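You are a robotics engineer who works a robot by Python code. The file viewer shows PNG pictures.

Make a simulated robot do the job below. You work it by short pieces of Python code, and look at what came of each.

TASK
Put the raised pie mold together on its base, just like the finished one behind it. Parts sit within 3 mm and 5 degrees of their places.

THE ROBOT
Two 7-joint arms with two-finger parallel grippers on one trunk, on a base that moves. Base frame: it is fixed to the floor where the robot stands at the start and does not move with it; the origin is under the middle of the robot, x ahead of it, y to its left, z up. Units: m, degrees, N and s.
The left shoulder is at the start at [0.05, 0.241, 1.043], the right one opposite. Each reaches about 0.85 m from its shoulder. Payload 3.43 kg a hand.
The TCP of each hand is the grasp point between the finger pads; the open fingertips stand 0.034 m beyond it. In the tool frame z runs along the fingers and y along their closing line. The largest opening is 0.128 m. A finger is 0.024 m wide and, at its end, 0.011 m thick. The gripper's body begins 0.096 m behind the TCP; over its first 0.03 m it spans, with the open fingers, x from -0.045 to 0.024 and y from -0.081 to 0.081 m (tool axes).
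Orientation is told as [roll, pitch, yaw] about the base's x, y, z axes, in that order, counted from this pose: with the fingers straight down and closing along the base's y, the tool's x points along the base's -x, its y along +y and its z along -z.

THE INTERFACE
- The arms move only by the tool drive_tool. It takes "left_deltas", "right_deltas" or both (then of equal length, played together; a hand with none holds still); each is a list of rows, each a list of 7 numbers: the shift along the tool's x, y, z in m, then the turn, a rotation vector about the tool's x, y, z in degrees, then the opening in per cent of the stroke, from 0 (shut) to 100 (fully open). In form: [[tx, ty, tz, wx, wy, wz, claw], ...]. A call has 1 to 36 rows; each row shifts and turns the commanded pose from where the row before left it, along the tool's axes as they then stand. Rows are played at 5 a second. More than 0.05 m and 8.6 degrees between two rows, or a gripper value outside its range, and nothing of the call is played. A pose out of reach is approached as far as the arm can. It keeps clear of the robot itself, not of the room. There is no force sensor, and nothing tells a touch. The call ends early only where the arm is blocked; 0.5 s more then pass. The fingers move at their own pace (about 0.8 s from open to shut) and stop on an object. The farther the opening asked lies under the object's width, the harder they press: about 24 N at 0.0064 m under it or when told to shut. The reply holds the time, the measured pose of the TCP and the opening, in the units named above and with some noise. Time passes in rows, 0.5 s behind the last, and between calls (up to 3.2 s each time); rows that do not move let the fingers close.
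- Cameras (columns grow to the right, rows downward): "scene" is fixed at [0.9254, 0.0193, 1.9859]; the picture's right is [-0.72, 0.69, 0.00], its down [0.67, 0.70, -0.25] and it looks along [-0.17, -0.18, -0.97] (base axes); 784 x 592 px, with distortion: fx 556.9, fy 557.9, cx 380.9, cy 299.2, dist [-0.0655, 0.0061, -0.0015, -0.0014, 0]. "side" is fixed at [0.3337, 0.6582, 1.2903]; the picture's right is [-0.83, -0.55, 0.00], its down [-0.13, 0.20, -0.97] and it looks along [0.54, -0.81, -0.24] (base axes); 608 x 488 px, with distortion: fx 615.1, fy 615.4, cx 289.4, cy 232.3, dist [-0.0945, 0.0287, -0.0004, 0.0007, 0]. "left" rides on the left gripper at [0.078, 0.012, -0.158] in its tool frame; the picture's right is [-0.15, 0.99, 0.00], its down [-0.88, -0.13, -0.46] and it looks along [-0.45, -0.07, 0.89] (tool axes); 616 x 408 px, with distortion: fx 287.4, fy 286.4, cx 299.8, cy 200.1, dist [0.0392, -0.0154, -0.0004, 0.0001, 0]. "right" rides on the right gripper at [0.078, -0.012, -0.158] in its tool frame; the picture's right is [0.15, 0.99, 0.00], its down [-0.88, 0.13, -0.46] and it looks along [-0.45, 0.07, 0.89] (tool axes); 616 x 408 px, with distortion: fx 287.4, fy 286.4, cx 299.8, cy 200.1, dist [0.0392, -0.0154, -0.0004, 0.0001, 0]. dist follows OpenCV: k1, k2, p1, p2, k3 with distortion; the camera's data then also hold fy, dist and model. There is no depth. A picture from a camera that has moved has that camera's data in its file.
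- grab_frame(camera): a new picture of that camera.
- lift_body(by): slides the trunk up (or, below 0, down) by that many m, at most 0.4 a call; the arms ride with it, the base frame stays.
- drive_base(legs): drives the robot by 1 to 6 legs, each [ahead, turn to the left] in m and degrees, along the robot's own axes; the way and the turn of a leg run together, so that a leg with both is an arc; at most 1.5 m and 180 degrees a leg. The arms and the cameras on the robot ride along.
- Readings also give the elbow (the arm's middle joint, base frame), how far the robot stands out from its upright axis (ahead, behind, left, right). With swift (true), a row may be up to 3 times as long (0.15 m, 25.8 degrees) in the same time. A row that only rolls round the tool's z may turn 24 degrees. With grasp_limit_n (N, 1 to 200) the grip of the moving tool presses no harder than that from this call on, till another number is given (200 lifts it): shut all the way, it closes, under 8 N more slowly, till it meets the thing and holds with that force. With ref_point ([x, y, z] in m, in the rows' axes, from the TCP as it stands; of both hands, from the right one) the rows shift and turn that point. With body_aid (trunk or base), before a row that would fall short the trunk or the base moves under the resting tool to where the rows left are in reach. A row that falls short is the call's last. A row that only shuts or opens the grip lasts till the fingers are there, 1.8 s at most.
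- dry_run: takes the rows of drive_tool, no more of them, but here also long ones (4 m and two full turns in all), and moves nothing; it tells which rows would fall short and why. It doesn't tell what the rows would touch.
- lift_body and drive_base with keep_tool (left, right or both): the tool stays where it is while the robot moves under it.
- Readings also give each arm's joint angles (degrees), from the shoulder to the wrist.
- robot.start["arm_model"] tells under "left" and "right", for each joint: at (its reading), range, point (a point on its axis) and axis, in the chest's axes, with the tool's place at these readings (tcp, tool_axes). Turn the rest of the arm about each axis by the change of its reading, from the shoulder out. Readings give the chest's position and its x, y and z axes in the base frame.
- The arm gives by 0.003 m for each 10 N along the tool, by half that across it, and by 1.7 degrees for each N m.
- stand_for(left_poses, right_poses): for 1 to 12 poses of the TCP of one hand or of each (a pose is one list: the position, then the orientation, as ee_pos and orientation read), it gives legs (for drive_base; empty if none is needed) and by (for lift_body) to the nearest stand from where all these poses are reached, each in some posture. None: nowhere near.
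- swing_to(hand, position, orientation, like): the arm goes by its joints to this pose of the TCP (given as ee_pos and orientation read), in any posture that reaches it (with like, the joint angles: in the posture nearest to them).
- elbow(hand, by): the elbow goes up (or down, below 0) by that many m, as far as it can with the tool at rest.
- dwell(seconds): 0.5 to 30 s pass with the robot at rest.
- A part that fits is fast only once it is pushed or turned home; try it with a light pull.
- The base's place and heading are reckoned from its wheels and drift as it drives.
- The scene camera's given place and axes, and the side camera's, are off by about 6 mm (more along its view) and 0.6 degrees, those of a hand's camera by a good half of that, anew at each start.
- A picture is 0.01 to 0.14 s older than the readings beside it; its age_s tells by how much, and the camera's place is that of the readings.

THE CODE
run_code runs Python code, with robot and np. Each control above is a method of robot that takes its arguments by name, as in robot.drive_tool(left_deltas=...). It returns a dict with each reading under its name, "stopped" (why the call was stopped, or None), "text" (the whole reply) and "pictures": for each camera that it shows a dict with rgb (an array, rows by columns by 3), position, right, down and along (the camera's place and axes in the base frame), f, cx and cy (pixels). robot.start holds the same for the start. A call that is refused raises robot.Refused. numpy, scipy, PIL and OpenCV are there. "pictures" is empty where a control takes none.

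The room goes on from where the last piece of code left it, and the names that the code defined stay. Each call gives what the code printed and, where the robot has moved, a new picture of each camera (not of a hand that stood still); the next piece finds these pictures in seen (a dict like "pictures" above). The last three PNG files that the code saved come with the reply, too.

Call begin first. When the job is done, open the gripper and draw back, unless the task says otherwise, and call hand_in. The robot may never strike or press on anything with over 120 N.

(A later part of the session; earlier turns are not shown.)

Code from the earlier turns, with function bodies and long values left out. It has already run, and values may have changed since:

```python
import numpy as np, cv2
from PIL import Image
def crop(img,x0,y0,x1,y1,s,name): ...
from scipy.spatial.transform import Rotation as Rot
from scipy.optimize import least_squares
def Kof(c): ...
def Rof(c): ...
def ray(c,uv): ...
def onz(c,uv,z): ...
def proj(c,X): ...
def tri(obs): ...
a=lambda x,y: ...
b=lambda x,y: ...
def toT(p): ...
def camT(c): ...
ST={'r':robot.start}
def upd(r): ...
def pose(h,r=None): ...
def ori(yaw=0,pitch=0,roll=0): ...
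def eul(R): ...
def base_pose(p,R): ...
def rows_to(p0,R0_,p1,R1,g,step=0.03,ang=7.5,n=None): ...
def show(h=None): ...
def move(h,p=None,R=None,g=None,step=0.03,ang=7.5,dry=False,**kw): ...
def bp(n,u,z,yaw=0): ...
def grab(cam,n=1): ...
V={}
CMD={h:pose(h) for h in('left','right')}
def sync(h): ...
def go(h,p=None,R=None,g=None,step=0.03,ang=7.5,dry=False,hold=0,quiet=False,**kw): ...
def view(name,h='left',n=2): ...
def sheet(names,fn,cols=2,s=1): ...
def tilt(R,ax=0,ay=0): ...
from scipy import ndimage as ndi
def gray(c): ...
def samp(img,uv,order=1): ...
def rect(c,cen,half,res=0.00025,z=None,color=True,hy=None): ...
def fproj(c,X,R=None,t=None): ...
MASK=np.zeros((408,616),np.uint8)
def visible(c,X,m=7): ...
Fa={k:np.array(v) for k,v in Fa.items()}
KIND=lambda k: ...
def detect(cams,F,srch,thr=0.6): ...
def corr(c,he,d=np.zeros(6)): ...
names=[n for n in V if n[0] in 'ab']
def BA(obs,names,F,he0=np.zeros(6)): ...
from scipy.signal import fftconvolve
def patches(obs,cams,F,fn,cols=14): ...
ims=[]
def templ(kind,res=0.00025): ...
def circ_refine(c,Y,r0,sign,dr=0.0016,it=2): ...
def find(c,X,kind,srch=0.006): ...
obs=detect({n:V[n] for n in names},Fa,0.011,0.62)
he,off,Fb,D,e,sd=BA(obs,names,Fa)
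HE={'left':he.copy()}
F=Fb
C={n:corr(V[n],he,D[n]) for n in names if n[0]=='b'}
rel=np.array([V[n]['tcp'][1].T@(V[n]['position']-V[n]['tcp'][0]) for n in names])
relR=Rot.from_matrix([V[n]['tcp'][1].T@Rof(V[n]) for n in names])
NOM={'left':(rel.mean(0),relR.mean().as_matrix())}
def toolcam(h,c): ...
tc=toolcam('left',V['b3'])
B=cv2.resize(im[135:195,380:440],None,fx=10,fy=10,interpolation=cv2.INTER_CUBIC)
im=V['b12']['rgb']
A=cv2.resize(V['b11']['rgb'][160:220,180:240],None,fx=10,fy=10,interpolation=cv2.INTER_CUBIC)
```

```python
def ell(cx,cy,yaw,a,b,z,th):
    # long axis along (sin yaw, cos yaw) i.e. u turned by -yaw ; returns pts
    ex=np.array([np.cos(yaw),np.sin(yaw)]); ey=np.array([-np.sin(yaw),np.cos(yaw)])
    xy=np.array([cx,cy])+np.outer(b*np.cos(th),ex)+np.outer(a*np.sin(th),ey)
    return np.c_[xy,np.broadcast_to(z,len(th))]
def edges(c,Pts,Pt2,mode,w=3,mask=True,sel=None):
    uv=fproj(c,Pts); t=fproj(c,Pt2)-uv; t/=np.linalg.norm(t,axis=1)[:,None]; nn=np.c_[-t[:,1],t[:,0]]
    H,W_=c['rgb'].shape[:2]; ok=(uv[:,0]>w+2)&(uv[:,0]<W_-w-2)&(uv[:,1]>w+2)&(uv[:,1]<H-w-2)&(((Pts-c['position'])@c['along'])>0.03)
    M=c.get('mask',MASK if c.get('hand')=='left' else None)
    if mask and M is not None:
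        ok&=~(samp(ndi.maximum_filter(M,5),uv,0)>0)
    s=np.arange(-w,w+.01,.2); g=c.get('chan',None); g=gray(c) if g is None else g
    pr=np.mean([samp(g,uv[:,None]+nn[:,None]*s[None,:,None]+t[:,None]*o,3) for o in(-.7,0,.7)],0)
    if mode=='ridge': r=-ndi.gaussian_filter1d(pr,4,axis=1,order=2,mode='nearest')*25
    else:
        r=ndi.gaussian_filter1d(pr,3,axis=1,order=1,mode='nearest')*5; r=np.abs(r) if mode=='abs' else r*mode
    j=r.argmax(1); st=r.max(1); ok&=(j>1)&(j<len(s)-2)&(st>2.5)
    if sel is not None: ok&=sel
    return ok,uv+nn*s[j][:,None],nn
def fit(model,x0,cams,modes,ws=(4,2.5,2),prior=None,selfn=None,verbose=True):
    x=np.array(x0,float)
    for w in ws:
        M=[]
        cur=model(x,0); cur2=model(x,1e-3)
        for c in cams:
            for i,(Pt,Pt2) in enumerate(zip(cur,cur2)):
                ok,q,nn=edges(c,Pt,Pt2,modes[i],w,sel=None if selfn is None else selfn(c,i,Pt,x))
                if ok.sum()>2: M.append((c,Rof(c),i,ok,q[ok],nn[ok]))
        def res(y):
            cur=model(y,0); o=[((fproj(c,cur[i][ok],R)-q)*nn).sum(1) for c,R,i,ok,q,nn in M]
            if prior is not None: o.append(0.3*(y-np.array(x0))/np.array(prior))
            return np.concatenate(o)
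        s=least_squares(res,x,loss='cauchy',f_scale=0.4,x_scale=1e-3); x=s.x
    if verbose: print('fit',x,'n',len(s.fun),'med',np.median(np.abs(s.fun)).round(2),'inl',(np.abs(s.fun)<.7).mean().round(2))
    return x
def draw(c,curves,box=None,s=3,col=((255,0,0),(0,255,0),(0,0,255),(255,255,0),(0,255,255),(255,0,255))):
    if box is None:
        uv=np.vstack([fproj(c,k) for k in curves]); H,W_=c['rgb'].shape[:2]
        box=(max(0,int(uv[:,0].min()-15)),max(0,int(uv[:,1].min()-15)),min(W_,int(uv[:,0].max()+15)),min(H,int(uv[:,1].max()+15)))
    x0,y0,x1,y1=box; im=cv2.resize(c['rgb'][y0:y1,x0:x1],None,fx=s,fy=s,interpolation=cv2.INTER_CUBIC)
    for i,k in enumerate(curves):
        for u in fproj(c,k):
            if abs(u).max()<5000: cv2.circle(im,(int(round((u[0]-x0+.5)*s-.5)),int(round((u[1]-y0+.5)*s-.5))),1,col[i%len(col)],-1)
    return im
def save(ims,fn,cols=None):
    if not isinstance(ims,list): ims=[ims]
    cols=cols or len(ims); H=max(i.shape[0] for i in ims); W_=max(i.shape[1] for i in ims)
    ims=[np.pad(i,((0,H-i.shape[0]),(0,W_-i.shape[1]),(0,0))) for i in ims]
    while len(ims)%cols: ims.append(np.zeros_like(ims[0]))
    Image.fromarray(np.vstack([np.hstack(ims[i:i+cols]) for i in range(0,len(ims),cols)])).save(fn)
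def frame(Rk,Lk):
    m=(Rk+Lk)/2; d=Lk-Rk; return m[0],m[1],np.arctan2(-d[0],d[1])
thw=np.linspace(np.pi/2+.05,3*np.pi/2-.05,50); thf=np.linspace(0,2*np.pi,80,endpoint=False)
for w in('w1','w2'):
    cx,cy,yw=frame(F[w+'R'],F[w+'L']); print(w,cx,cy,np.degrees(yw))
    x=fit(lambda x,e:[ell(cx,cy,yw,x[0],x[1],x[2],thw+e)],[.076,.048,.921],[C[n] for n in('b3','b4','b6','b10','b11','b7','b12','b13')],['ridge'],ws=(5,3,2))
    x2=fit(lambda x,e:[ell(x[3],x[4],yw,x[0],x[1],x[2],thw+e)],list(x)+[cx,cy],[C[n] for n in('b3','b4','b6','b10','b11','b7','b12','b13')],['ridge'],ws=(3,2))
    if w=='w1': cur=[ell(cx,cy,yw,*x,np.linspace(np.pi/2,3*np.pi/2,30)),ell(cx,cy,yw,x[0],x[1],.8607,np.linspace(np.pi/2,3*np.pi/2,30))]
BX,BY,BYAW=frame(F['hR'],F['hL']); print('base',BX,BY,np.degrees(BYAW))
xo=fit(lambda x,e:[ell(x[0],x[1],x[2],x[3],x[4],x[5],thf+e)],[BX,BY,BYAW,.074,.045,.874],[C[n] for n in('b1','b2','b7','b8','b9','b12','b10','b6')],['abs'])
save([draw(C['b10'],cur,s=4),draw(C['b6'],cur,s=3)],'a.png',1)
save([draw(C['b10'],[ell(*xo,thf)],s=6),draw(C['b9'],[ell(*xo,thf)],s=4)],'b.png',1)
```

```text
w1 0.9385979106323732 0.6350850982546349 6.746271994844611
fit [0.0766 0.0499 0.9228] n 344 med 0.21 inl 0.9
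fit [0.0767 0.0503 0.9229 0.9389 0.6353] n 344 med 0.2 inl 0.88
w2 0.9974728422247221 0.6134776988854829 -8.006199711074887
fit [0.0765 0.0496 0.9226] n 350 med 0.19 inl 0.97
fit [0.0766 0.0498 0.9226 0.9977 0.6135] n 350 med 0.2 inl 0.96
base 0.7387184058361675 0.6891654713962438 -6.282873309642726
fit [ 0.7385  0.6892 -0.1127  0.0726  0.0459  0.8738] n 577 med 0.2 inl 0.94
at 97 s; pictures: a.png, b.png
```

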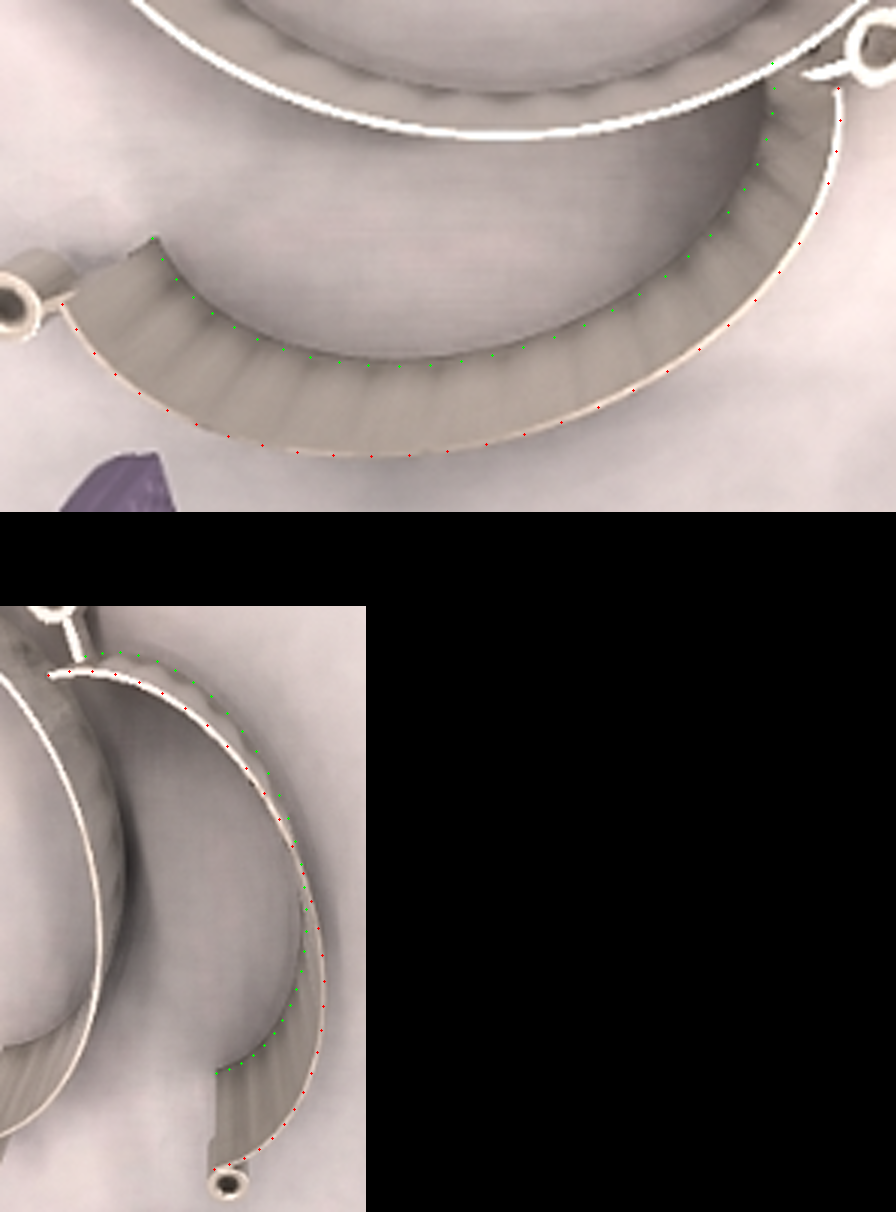

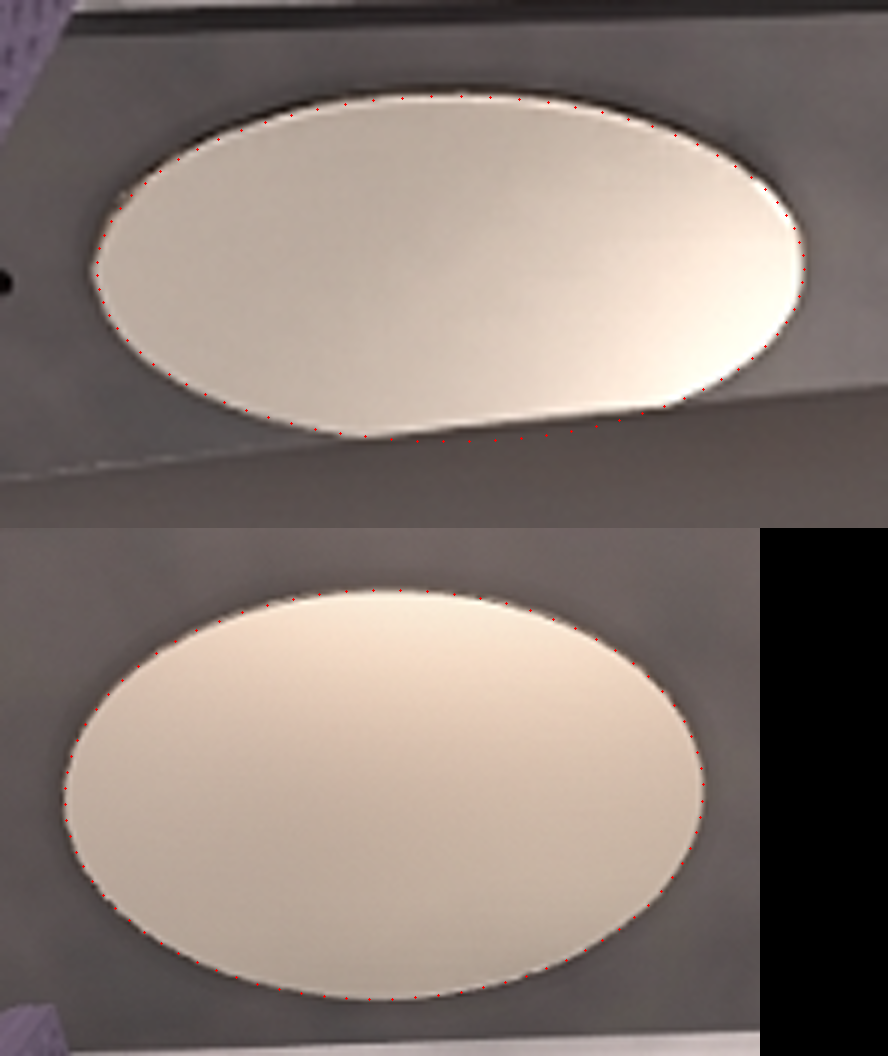

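```python
ZT=0.8607;ZB=0.8707
def redness(c):
    r=c['rgb'].astype(np.float32); return (r[...,0]-np.maximum(r[...,1],r[...,2])*1.0-2.2*np.abs(r[...,1]-r[...,2]))
def redblob(c,X,rad=22):
    uv=fproj(c,X)[0]; m=redness(c)>35; lab,n=ndi.label(ndi.binary_opening(m,iterations=1))
    best=None
    for i in range(1,n+1):
        ys,xs=np.nonzero(lab==i); cen=np.array([xs.mean(),ys.mean()]); d=np.linalg.norm(cen-uv)
        if d<rad and len(xs)>25 and (best is None or d<best[0]): best=(d,cen,len(xs))
    return best
for k,X,ns in[('pinA',[.672,.508,.938],('b1','b2','b9')),('pinB',[.733,.50,.938],('b1','b2','b9')),('fR',[1.115,.497,.93],('b4','b5')),('fL',[1.117,.688,.93],('b4','b5','b6'))]:
    o=[(C[n],redblob(C[n],np.array(X))) for n in ns]; o=[(c,b[1]) for c,b in o if b]; F[k],e=tri(o); print(k,F[k],e)
ims=[]
for n in('b9','b1'):
    cur=[]
    for k in('pinA','pinB'):
        for dz in(-.01,0,.01): cur.append(ell(F[k][0],F[k][1],0,.006,.006,F[k][2]+dz,thf[::4]))
        cur.append(np.array([[F[k][0],F[k][1],z] for z in np.arange(.86,.94,.01)]))
    ims.append(draw(C[n],cur,s=6))
save(ims,'a.png')
save([draw(C['b13'],[],box=(140,0,320,150),s=5),draw(C['b10'],[],box=(0,20,130,180),s=5)],'b.png')
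```

```text
pinA [0.6725 0.5089 0.9351] [0.0, 0.0001, 0.0001]
pinB [0.7322 0.5023 0.9359] [0.0001, 0.0002, 0.0001]
fR [1.1128 0.4916 0.9272] [0.0007, 0.0007]
fL [1.114  0.6831 0.9298] [0.0007, 0.0012, 0.0006]
at 97 s; pictures: a.png, b.png
```

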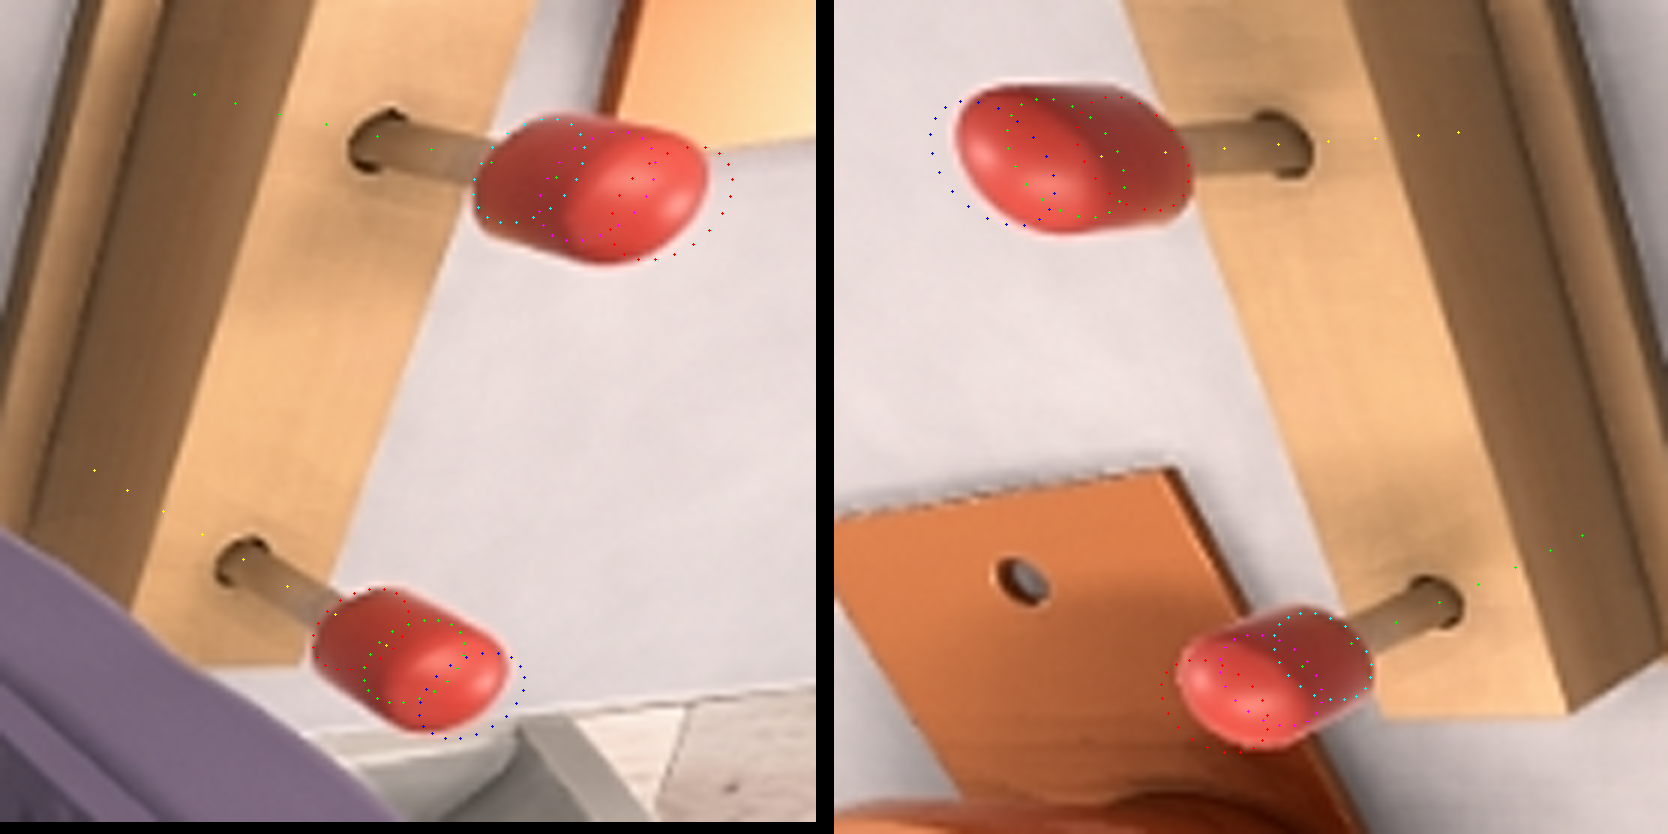

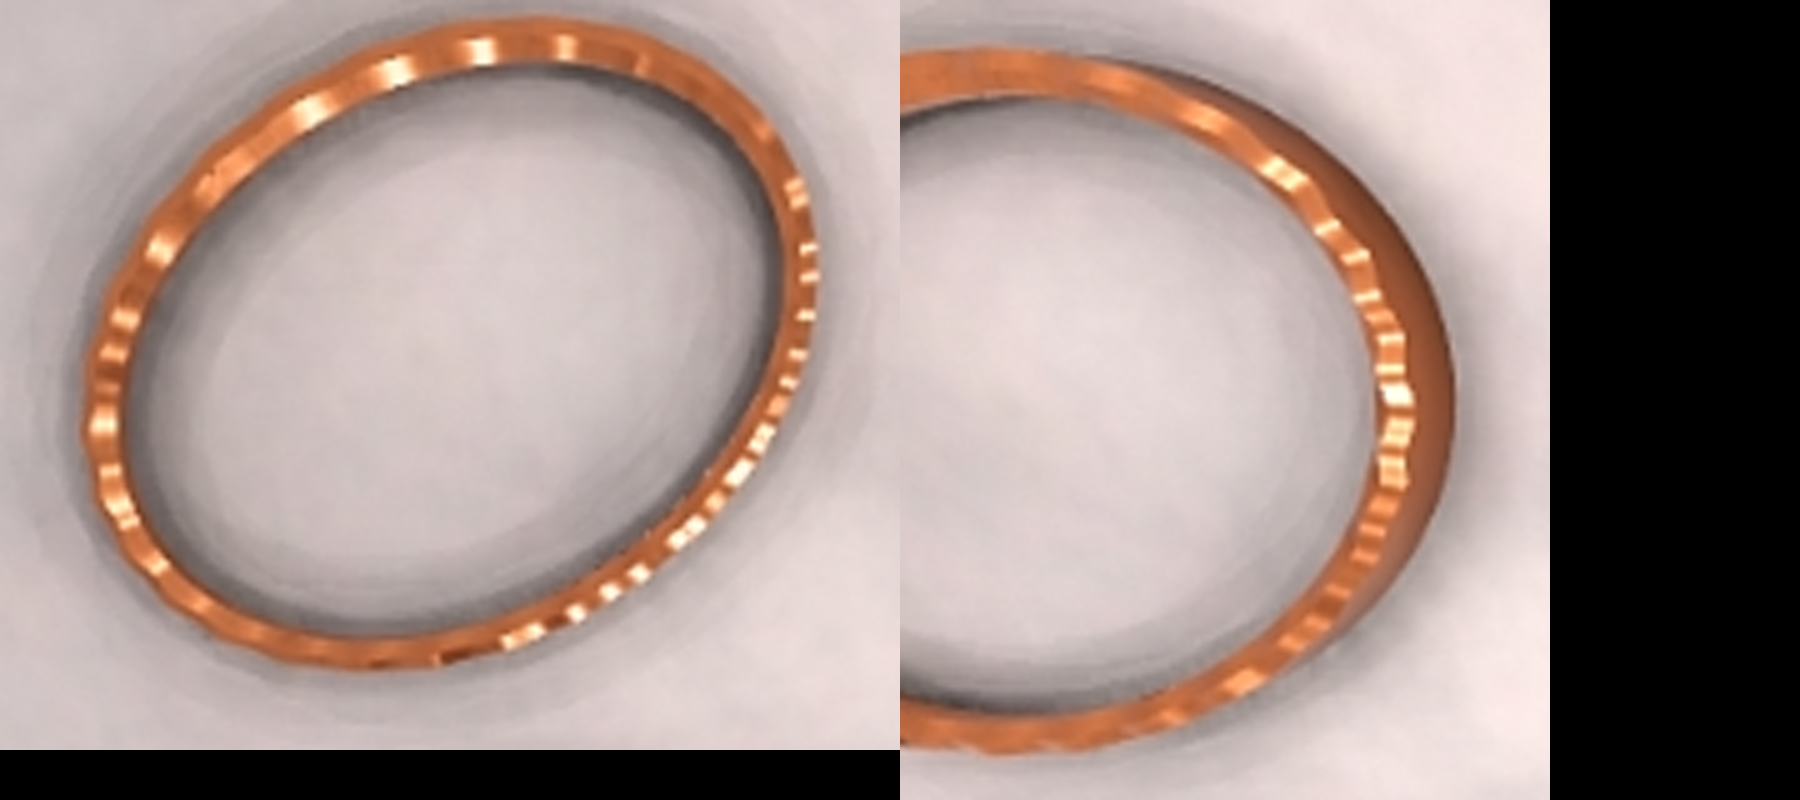

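```python
BODY=np.zeros((408,616),np.uint8); cv2.fillPoly(BODY,[np.array([(0,340),(45,314),(163,308),(570,268),(616,262),(616,408),(0,408)])],1)
def automask(c):
    r=cv2.GaussianBlur(c['rgb'],(3,3),0).astype(float); m=(r[...,2]-r[...,1]>0.13*r[...,1]+2)&(r[...,2]>r[...,0]+2)
    m=ndi.binary_opening(m,iterations=1); m=ndi.binary_closing(m,iterations=3)
    return (ndi.binary_dilation(m,iterations=1)|(BODY>0)).astype(np.uint8)
def look(name,h='left',n=2):
    c=view(name,h,n); o=corr(c,HE[h]) 
    if h=='left': o['mask']=automask(c)
    C[name]=o; return o
def visible(c,X,m=7):
    if (X-c['position'])@c['along']<0.03: return False
    uv=fproj(c,X)[0]
    if not(m<uv[0]<c['rgb'].shape[1]-m and m<uv[1]<c['rgb'].shape[0]-m): return False
    M=c.get('mask',MASK)
    return not M[int(uv[1])-m//2:int(uv[1])+m//2+1,int(uv[0])-m//2:int(uv[0])+m//2+1].any()
def loc(c,X,kind,srch=0.005):
    X=np.asarray(X,float)
    if not visible(c,X): return None
    uv,s,Y=find(c,X,kind,srch)
    return Y if s>0.6 else None
WA,WB,WH,KS,KLO,KHI=0.0766,0.0498,0.062,0.09467,0.0235,0.0473
def Rz(a): return Rot.from_euler('z',a).as_matrix()
def wall_pts(x,e=0,th=thw):   # x: cx,cy,yaw,z0(bottom)[,rx,ry]
    R=Rz(x[2]) if len(x)<6 else Rot.from_rotvec([x[4],x[5],0]).as_matrix()@Rz(x[2]); o=np.array([x[0],x[1],x[3]])
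    L=[ell(0,0,0,WA,WB,WH,th+e),ell(0,-KS,0,.0039,.0039,KLO,thf[::4]+e*10),ell(0,KS,0,.0039,.0039,KHI,thf[::4]+e*10)]
    return [l@R.T+o for l in L]
def wall_kn(x): return [k.mean(0) for k in wall_pts(x)[1:]]
W1=np.array([*frame(F['w1R'],F['w1L']),ZT]);W2=np.array([*frame(F['w2R'],F['w2L']),ZT])
def apex(x): return np.array([x[0],x[1],x[3]])+Rz(x[2])@np.array([-WB-0.0004,0,WH])
ap=apex(W1); print(ap)
go('left',[0.89,0.66,1.03],ori(96.75),g=25)
go('left',[ap[0],ap[1],0.985],ori(96.75))
c=look('c1')
for k in('w1R','w1L','w2R','w2L','hR'):
    y=loc(c,F[k],KIND(k)); print(k,None if y is None else ((y-F[k])*1e3).round(1))
save(draw(c,wall_pts(W1)+wall_pts(W2),box=(100,0,500,330),s=3),'a.png')
```

```text
[0.8887 0.6292 0.9227]
left cmd [0.89 0.66 1.03] err mm [-0.1 -0.2 -2. ] deg [-0.12  0.19 -0.05] gap 0.0318 elb [0.67  0.863 1.256] q [ 121   47 -111   97  -69   90  -37]
left cmd [0.8887 0.6292 0.985 ] err mm [-1.  -1.2 -0.4] deg [-0.22  0.18 -0.15] gap 0.0318 elb [0.686 0.85  1.246] q [ 117   43 -113  100  -71   84  -32]
w1R [-1.2 -0.1  0. ]
w1L None
w2R None
w2L [-1.3 -0.8  0. ]
hR [-0.9  0.1  0. ]
at 100 s; pictures: scene, left, side, a.png
```

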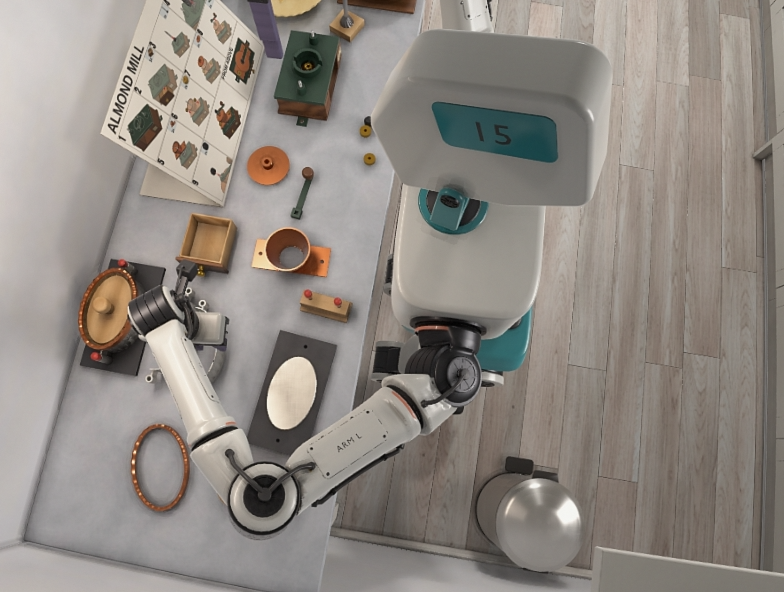

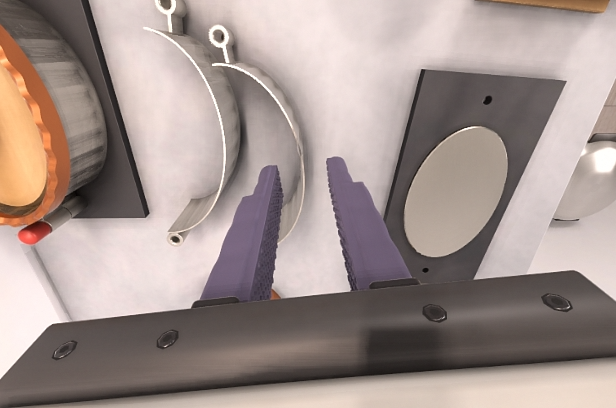

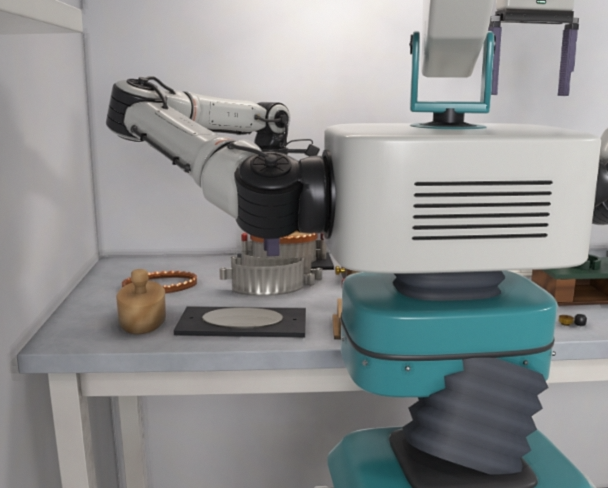

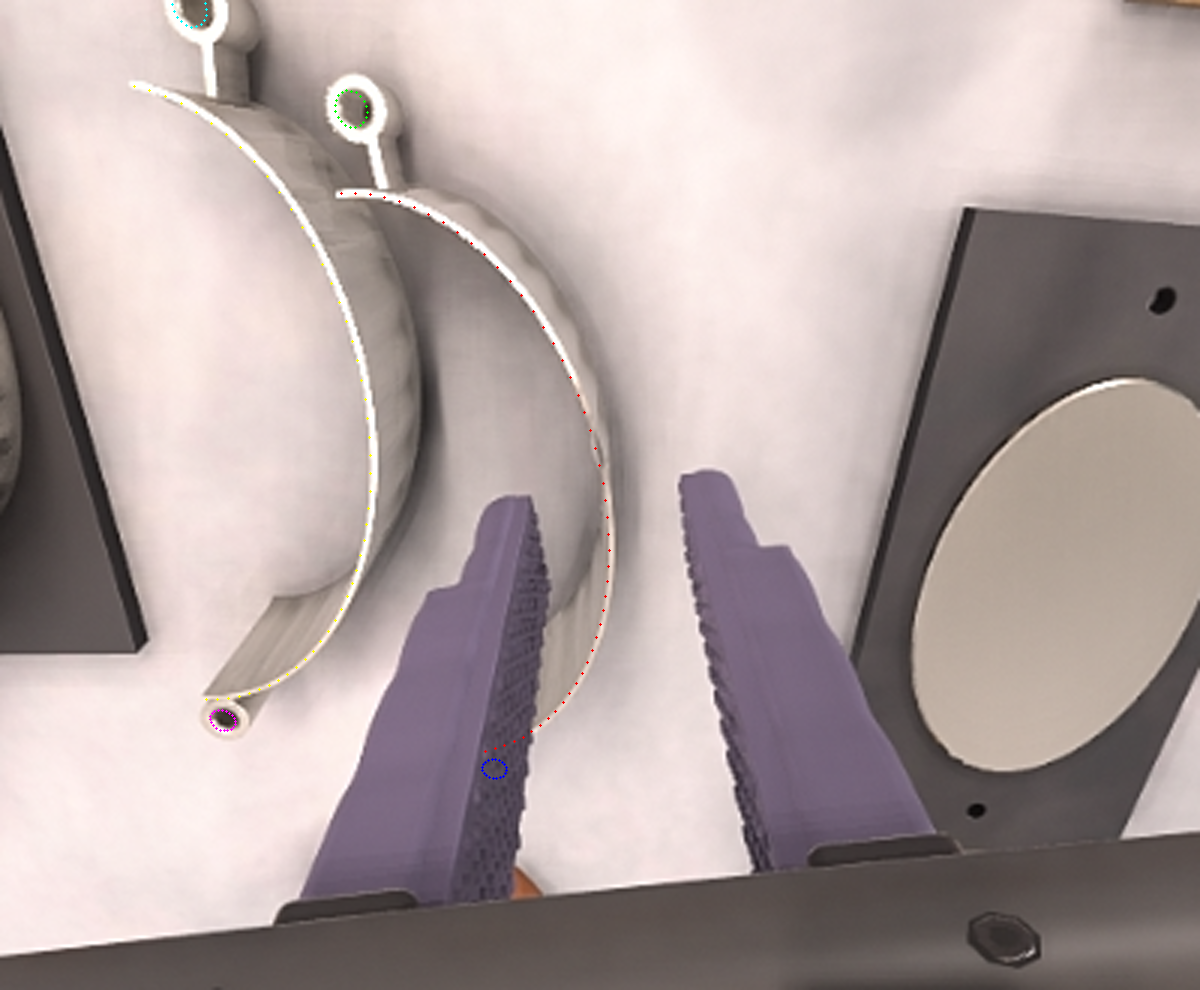

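```python
go('left',[ap[0]+0.0005,ap[1]+0.0008,0.922],step=0.015)
c=look('c2')
go('left',g=7,hold=2)
go('left',g=0,hold=3)
c=look('c3')
def fitwall(cams,x0,free=(0,1,2),ws=(4,2.5,2),verbose=True):
    x0=np.r_[x0,np.zeros(6-len(x0))]; free=list(free)
    def mk(y): x=x0.copy(); x[free]=y; return x
    y=fit(lambda y,e:wall_pts(mk(y),e),x0[free],cams,['ridge',None,None][:1]+[SG,SG],ws=ws,verbose=False); x=mk(y)
    if verbose: print('wall',x[:2],'yaw %.2f'%np.degrees(x[2]),'z0 %.4f'%x[3],'tilt',np.degrees(x[4:]).round(2))
    return x
SG='abs'
for n in('c1','c2','c3'): x=fitwall([C[n]],W1)
print('was',W1[:2],np.degrees(W1[2]))
save([draw(c,wall_pts(x),box=(100,0,450,330),s=3)],'a.png')
```

```text
left cmd [0.8892 0.63   0.922 ] err mm [-1.3 -0.3 -0.4] deg [-0.31  0.06 -0.15] gap 0.0318 elb [0.696 0.849 1.22 ] q [ 110   44 -115  102  -77   77  -31]
left cmd [0.8892 0.63   0.922 ] err mm [-1.  -0.1  0. ] deg [-0.31  0.06 -0.15] gap 0.0097 elb [0.696 0.849 1.22 ] q [ 110   44 -115  102  -77   77  -31]
left cmd [0.8892 0.63   0.922 ] err mm [-1.  -0.3  0.1] deg [-0.31  0.06 -0.15] gap 0.0035 elb [0.694 0.852 1.219] q [ 110   44 -115  102  -77   77  -31]
wall [0.9379 0.6351] yaw 6.34 z0 0.8607 tilt [0. 0.]
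wall [0.9386 0.6357] yaw 6.45 z0 0.8607 tilt [0. 0.]
wall [0.9376 0.6355] yaw 6.27 z0 0.8607 tilt [0. 0.]
was [0.9386 0.6351] 6.746271994844611
at 105 s; pictures: scene, left, side, a.png
```

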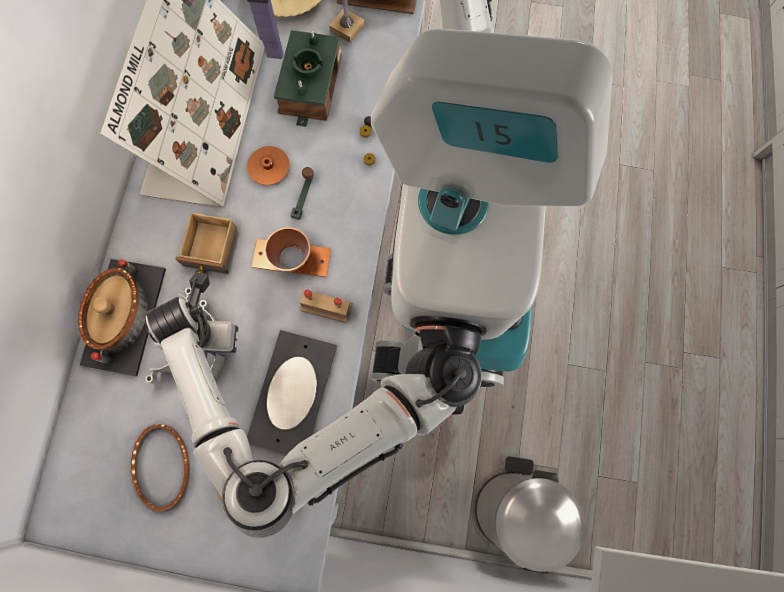

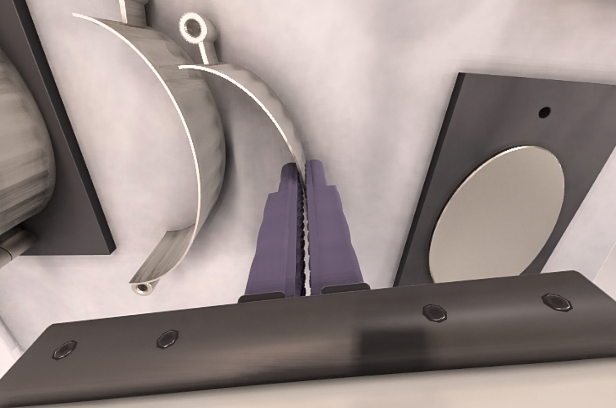

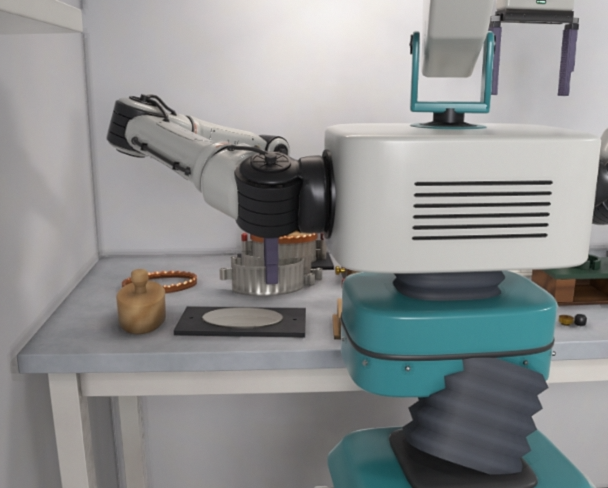

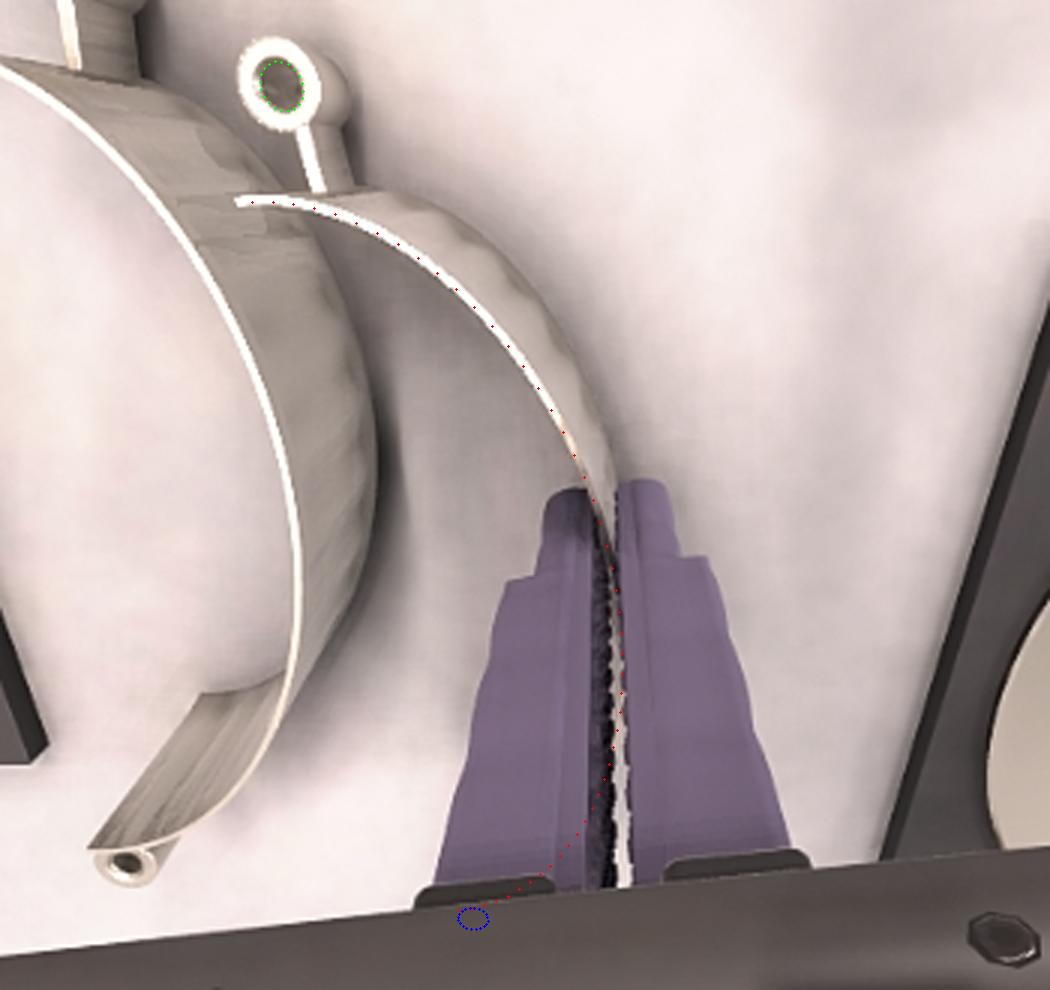

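```python
def cmdcam(c,ps=None):
    p,R=ps or c['cmd']; t=toolcam(c['hand'],V_raw(c)); o=dict(c)
    o['position']=p+R@t['position']; o['right'],o['down'],o['along']=(R@Rof(t)).T; return o
def V_raw(c): return c
pg,Rg=CMD['left']
xg=fitwall([cmdcam(C['c3'])],W1)
go('left',pg+[0,0,0.01],step=0.005); go('left',pg+[-0.01,0,0.05],step=0.015)
c=look('c4')
x=fitwall([cmdcam(c,(pg,Rg))],xg)
print(loc(cmdcam(C['c3']),wall_kn(xg)[0],'kn'),loc(cmdcam(c,(pg,Rg)),wall_kn(xg)[0],'kn'))
A=C['c3']['rgb'][0:200,150:350].astype(int);B=c['rgb'][0:200,150:350].astype(int)
save([cv2.resize(A.astype(np.uint8),None,fx=3,fy=3),cv2.resize(B.astype(np.uint8),None,fx=3,fy=3)],'a.png')
```

```text
wall [0.9381 0.6356] yaw 6.46 z0 0.8607 tilt [0. 0.]
left cmd [0.8892 0.63   0.932 ] err mm [-1.7 -1.2  0.1] deg [-0.32  0.16 -0.15] gap 0.0035 elb [0.698 0.856 1.224] q [ 111   44 -114  102  -76   78  -31]
left cmd [0.8792 0.63   0.972 ] err mm [-0.2  0.3  0.1] deg [-0.32  0.16 -0.15] gap 0.0035 elb [0.685 0.857 1.242] q [ 117   45 -113  103  -72   82  -31]
wall [0.9379 0.6356] yaw 6.65 z0 0.8607 tilt [0. 0.]
[0.9492 0.5413 0.8842] [0.9493 0.5414 0.8842]
at 107 s; pictures: scene, left, side, a.png
```

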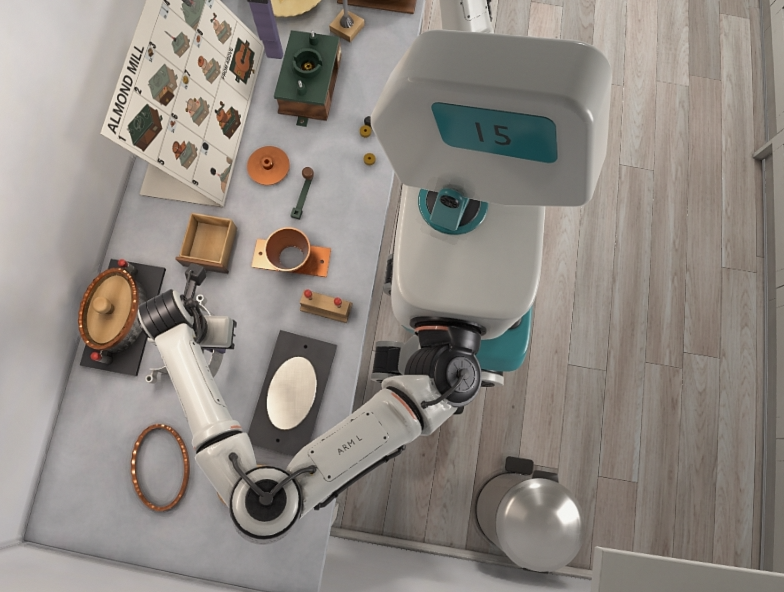

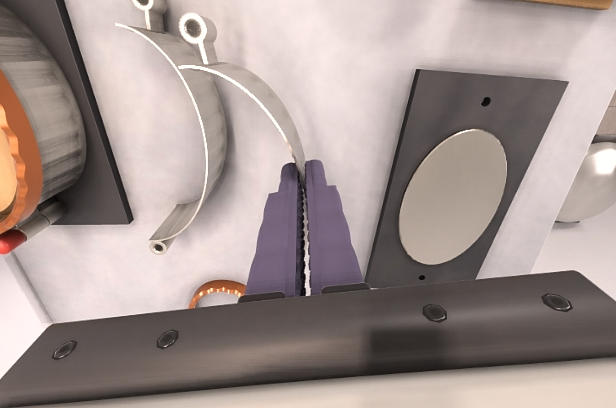

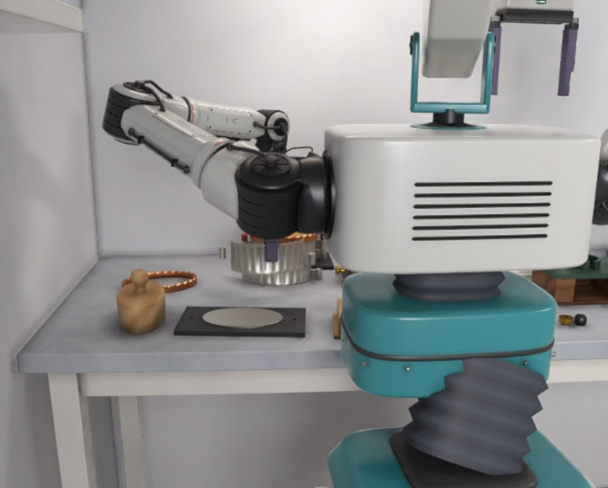

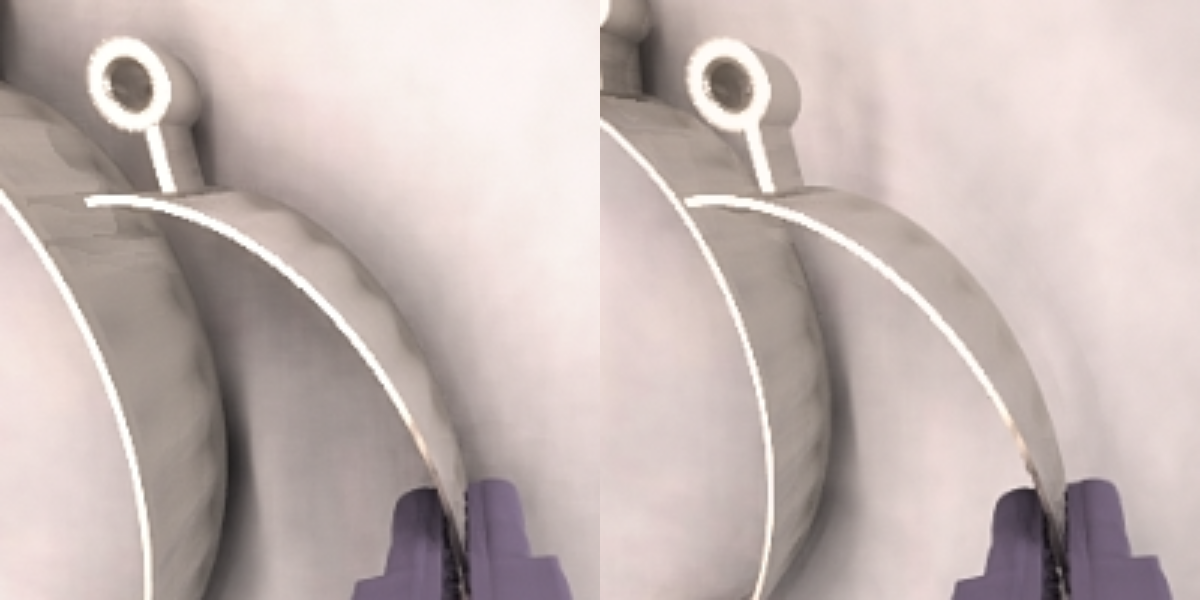

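```python
PL=[0.0605,0.113]
def base_pts(x,e=0,pl=None):
    pl=pl if pl is not None else PL
    R=Rz(x[2]); o=np.array([x[0],x[1],x[3] if len(x)>3 else ZB]); s=np.linspace(-.93,.93,24)+e; t=np.linspace(-.88,.88,12)+e
    L=[ell(0,0,0,.0726,.0459,.0031,thf+e),ell(0,-KS,0,.00365,.00365,0,thf[::5]+e*10),ell(0,KS,0,.00365,.00365,0,thf[::5]+e*10),
       np.c_[0*s+pl[0],s*pl[1],0*s],np.c_[0*s-pl[0],s*pl[1],0*s],np.c_[t*pl[0],0*t+pl[1],0*t],np.c_[t*pl[0],0*t-pl[1],0*t]]
    return [l@R.T+o for l in L]
def base_sel(c,i,Pt,x):
    q=Rz(x[2]).T@(c['position']-np.array([x[0],x[1],0])); ok=True
    if i==3: ok=q[0]<PL[0]
    if i==4: ok=q[0]>-PL[0]
    if i==5: ok=q[1]<PL[1]
    if i==6: ok=q[1]>-PL[1]
    return np.full(len(Pt),ok)&~occluded(c,Pt)
OCC=[]   # walls (poses) that may hide things
def occluded(c,Pt,walls=None,m=2):
    walls=OCC if walls is None else walls
    M=np.zeros(c['rgb'].shape[:2],np.uint8)
    for x in walls:
        R=Rz(x[2]);o=np.array([x[0],x[1],x[3]]); th=np.linspace(np.pi/2,3*np.pi/2,30)
        shapes=[(ell(0,0,0,WA,WB,0,th),WH),(ell(0,0,0,WA+.002,WB+.002,0,th),WH),(ell(0,-KS,0,.0072,.0072,.002,np.linspace(0,6.29,12)),.0215),(ell(0,KS,0,.0072,.0072,.0255,np.linspace(0,6.29,12)),.022),(np.array([[0,-WA,0.002],[0,-KS,0.002]]),.0215),(np.array([[0,WA,0.0255],[0,KS,0.0255]]),.022)]
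        for l,hh in shapes:
            a_=fproj(c,l@R.T+o); b_=fproj(c,l@R.T+o+[0,0,hh])
            for k in range(len(l)-1): cv2.fillConvexPoly(M,np.round([a_[k],a_[k+1],b_[k+1],b_[k]]).astype(np.int32),1)
            if len(l)==12: cv2.fillConvexPoly(M,np.round(b_).astype(np.int32),1)
    return samp(ndi.maximum_filter(M,2*m+1),fproj(c,Pt),0)>0
y=fit(lambda y,e:base_pts(y[:3],e,y[3:5]),[BX,BY,BYAW]+PL,[C[n] for n in('b1','b2','b7','b8','b9','b12')],['abs']*7,selfn=base_sel); PL=list(y[3:5]); B0=np.array([BX,BY,BYAW,ZB])
def fitbase(cams,x0=None,free=(0,1,2),ws=(3,2,2),verbose=True):
    x0=np.array(B0 if x0 is None else x0); free=list(free)
    def mk(y): x=x0.copy(); x[free]=y; return x
    x=mk(fit(lambda y,e:base_pts(mk(y),e),x0[free],cams,['abs']*7,ws=ws,selfn=lambda c,i,Pt,y:base_sel(c,i,Pt,mk(y)),verbose=False))
    if verbose: print('base',x[:2],'yaw %.2f'%np.degrees(x[2]),'z %.4f'%x[3])
    return x
def carry(xg,pg,Rg,xt):   # hand pose that puts a part gripped at xg (hand pg,Rg) to xt
    dR=Rz(xt[2]-xg[2]); return np.array([xt[0],xt[1],xt[3]])+dR@(pg-np.array([xg[0],xg[1],xg[3]])),dR@Rg
def held(xg,pg,Rg,p,R):
    dR=R@Rg.T; o=p+dR@(np.array([xg[0],xg[1],xg[3]])-pg); return np.array([o[0],o[1],xg[2]+Rot.from_matrix(dR).as_rotvec()[2],o[2]])
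xg=np.array([0.9381,0.6356,np.radians(6.6),ZT])
pt,Rt=carry(xg,pg,Rg,B0); print(pt,eul(Rt))
go('left',pt+[0,0,0.05],Rt,step=0.02); go('left',pt+[0,0,0.025],step=0.01)
c=cmdcam(look('c5')); xw=held(xg,pg,Rg,*CMD['left']); OCC[:]=[xw]
fitwall([c],xw); xb=fitbase([c]); fitbase([C['c5']])
save([draw(c,wall_pts(xw)+base_pts(xb),box=(100,0,450,330),s=3)],'a.png')
```

```text
fit [ 0.7387  0.6893 -0.1096  0.0597  0.1147] n 991 med 0.2 inl 0.96
[0.6898 0.6946 0.932 ] [ 0.      0.     83.8671]
left cmd [0.6898 0.6946 0.982 ] err mm [-1.2 -0.8 -1.5] deg [-0.3   0.03 -0.07] gap 0.0035 elb [0.533 0.949 1.185] q [ 128   80 -111  143  -72   95  -34]
left cmd [0.6898 0.6946 0.957 ] err mm [-0.1  0.8 -0.4] deg [-0.3   0.03 -0.07] gap 0.0035 elb [0.533 0.951 1.179] q [ 124   80 -113  144  -78   92  -34]
wall [0.7385 0.6887] yaw -6.25 z0 0.8957 tilt [0. 0.]
base [0.7373 0.6889] yaw -6.27 z 0.8707
base [0.7388 0.6895] yaw -6.29 z 0.8707
at 111 s; pictures: scene, left, side, a.png
```

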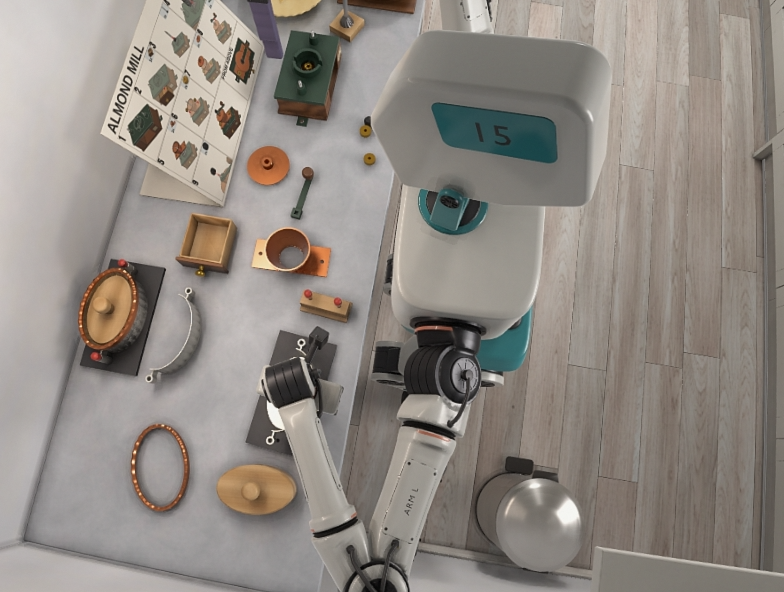

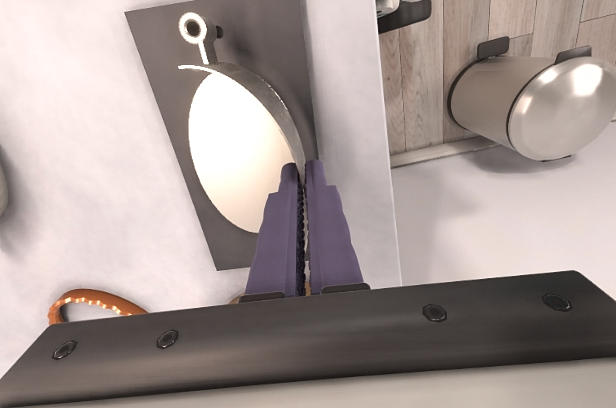

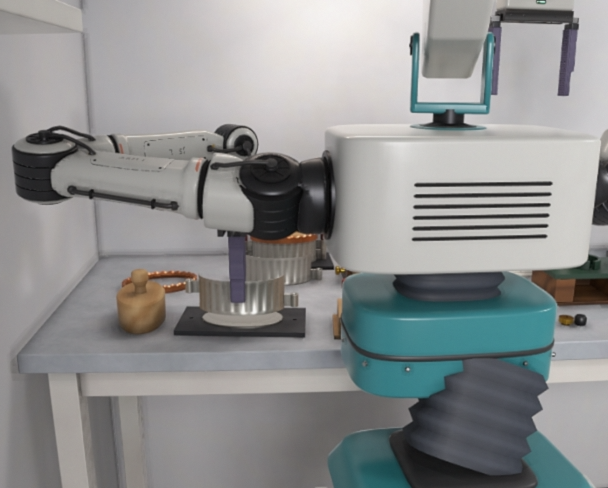

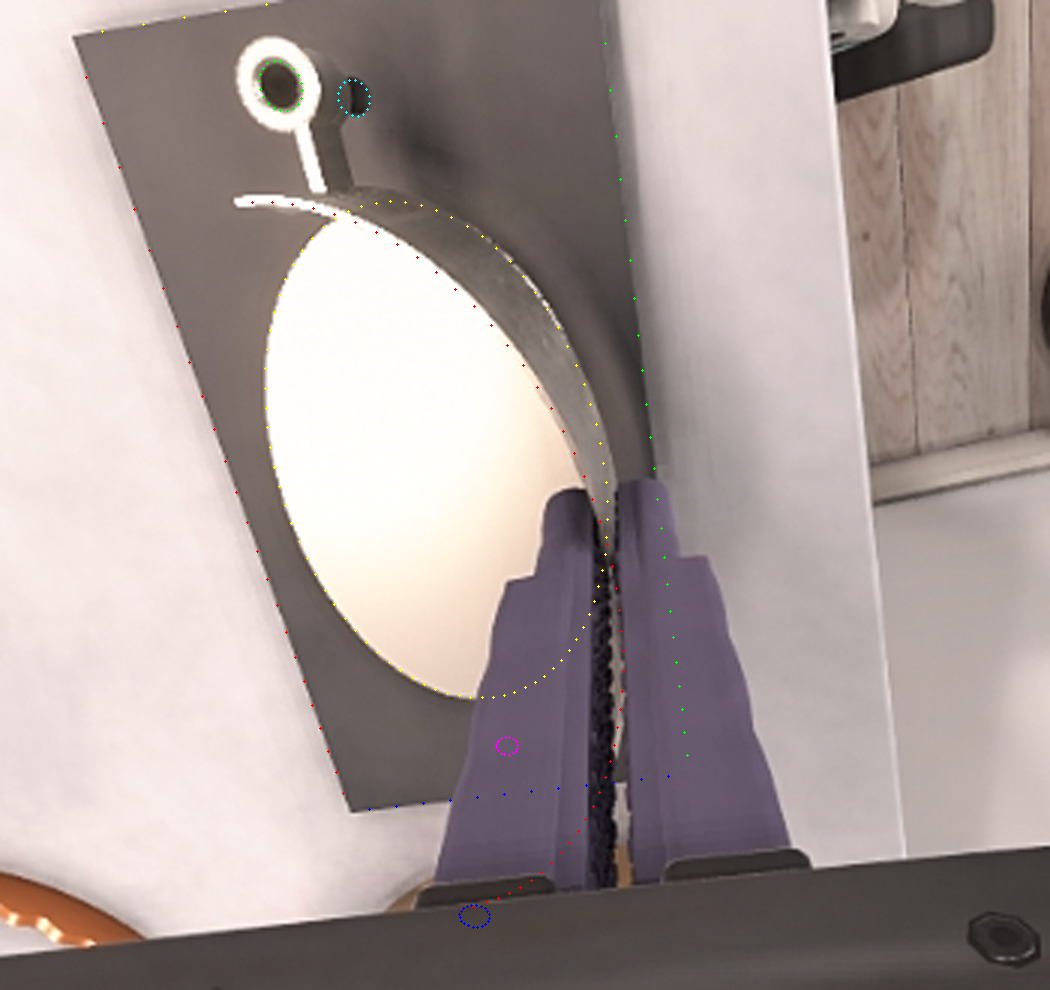

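```python
go('left',pt+[0,0,0.05],step=0.01)
r=upd(robot.lift_body(by=-0.08,keep_tool='left')); show()
print(CMD['left'][0],eul(CMD['left'][1]))
sync('right')
go('left',pt+[0,0,0.02],step=0.01)
c=cmdcam(look('c6')); xw=held(xg,pg,Rg,*CMD['left']); OCC[:]=[xw]
fitwall([c],xw); xb=fitbase([c]); fitbase([C['c6']]); fitbase([c],free=(0,1,2,3))
```

```text
left cmd [0.6898 0.6946 0.982 ] err mm [ 0.5  0.8 -0.4] deg [-0.3   0.03  0.03] gap 0.0035 elb [0.535 0.948 1.185] q [ 127   80 -109  143  -72   95  -34]
left p [0.6904 0.6956 0.9818] rpy [-0.   0.2 83.8] gap 0.0035 elbow [0.541 0.945 1.141] q [139.1, 75.0, -105.3, 135.9, -57.9, 103.1, -34.0]
right p [0.7922 0.158  1.2224] rpy [ 0.  -0.2  0.7] gap 0.1279 elbow [0.572 0.008 1.318] q [-17.0, 146.3, 53.8, 77.6, 142.7, -114.7, 36.2]
t 114.2 chest [0.4277 0.4056 1.0674] hd 0.8 out [0.408, 0.28, 0.599, 0.474] trunk [-0.236, 0.165]
[0.6898 0.6946 0.982 ] [ 0.      0.     83.8671]
left cmd [0.6898 0.6946 0.952 ] err mm [-0.5 -0.8 -1.7] deg [-0.2   0.02  0.03] gap 0.0035 elb [0.539 0.946 1.125] q [ 135   77 -107  139  -63  100  -34]
wall [0.7384 0.6887] yaw -6.07 z0 0.8907 tilt [0. 0.]
base [0.7391 0.6896] yaw -6.28 z 0.8707
base [0.737  0.6897] yaw -6.09 z 0.8707
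base [0.7386 0.6895] yaw -6.26 z 0.8716
at 116 s; pictures: scene, right, left, side
```

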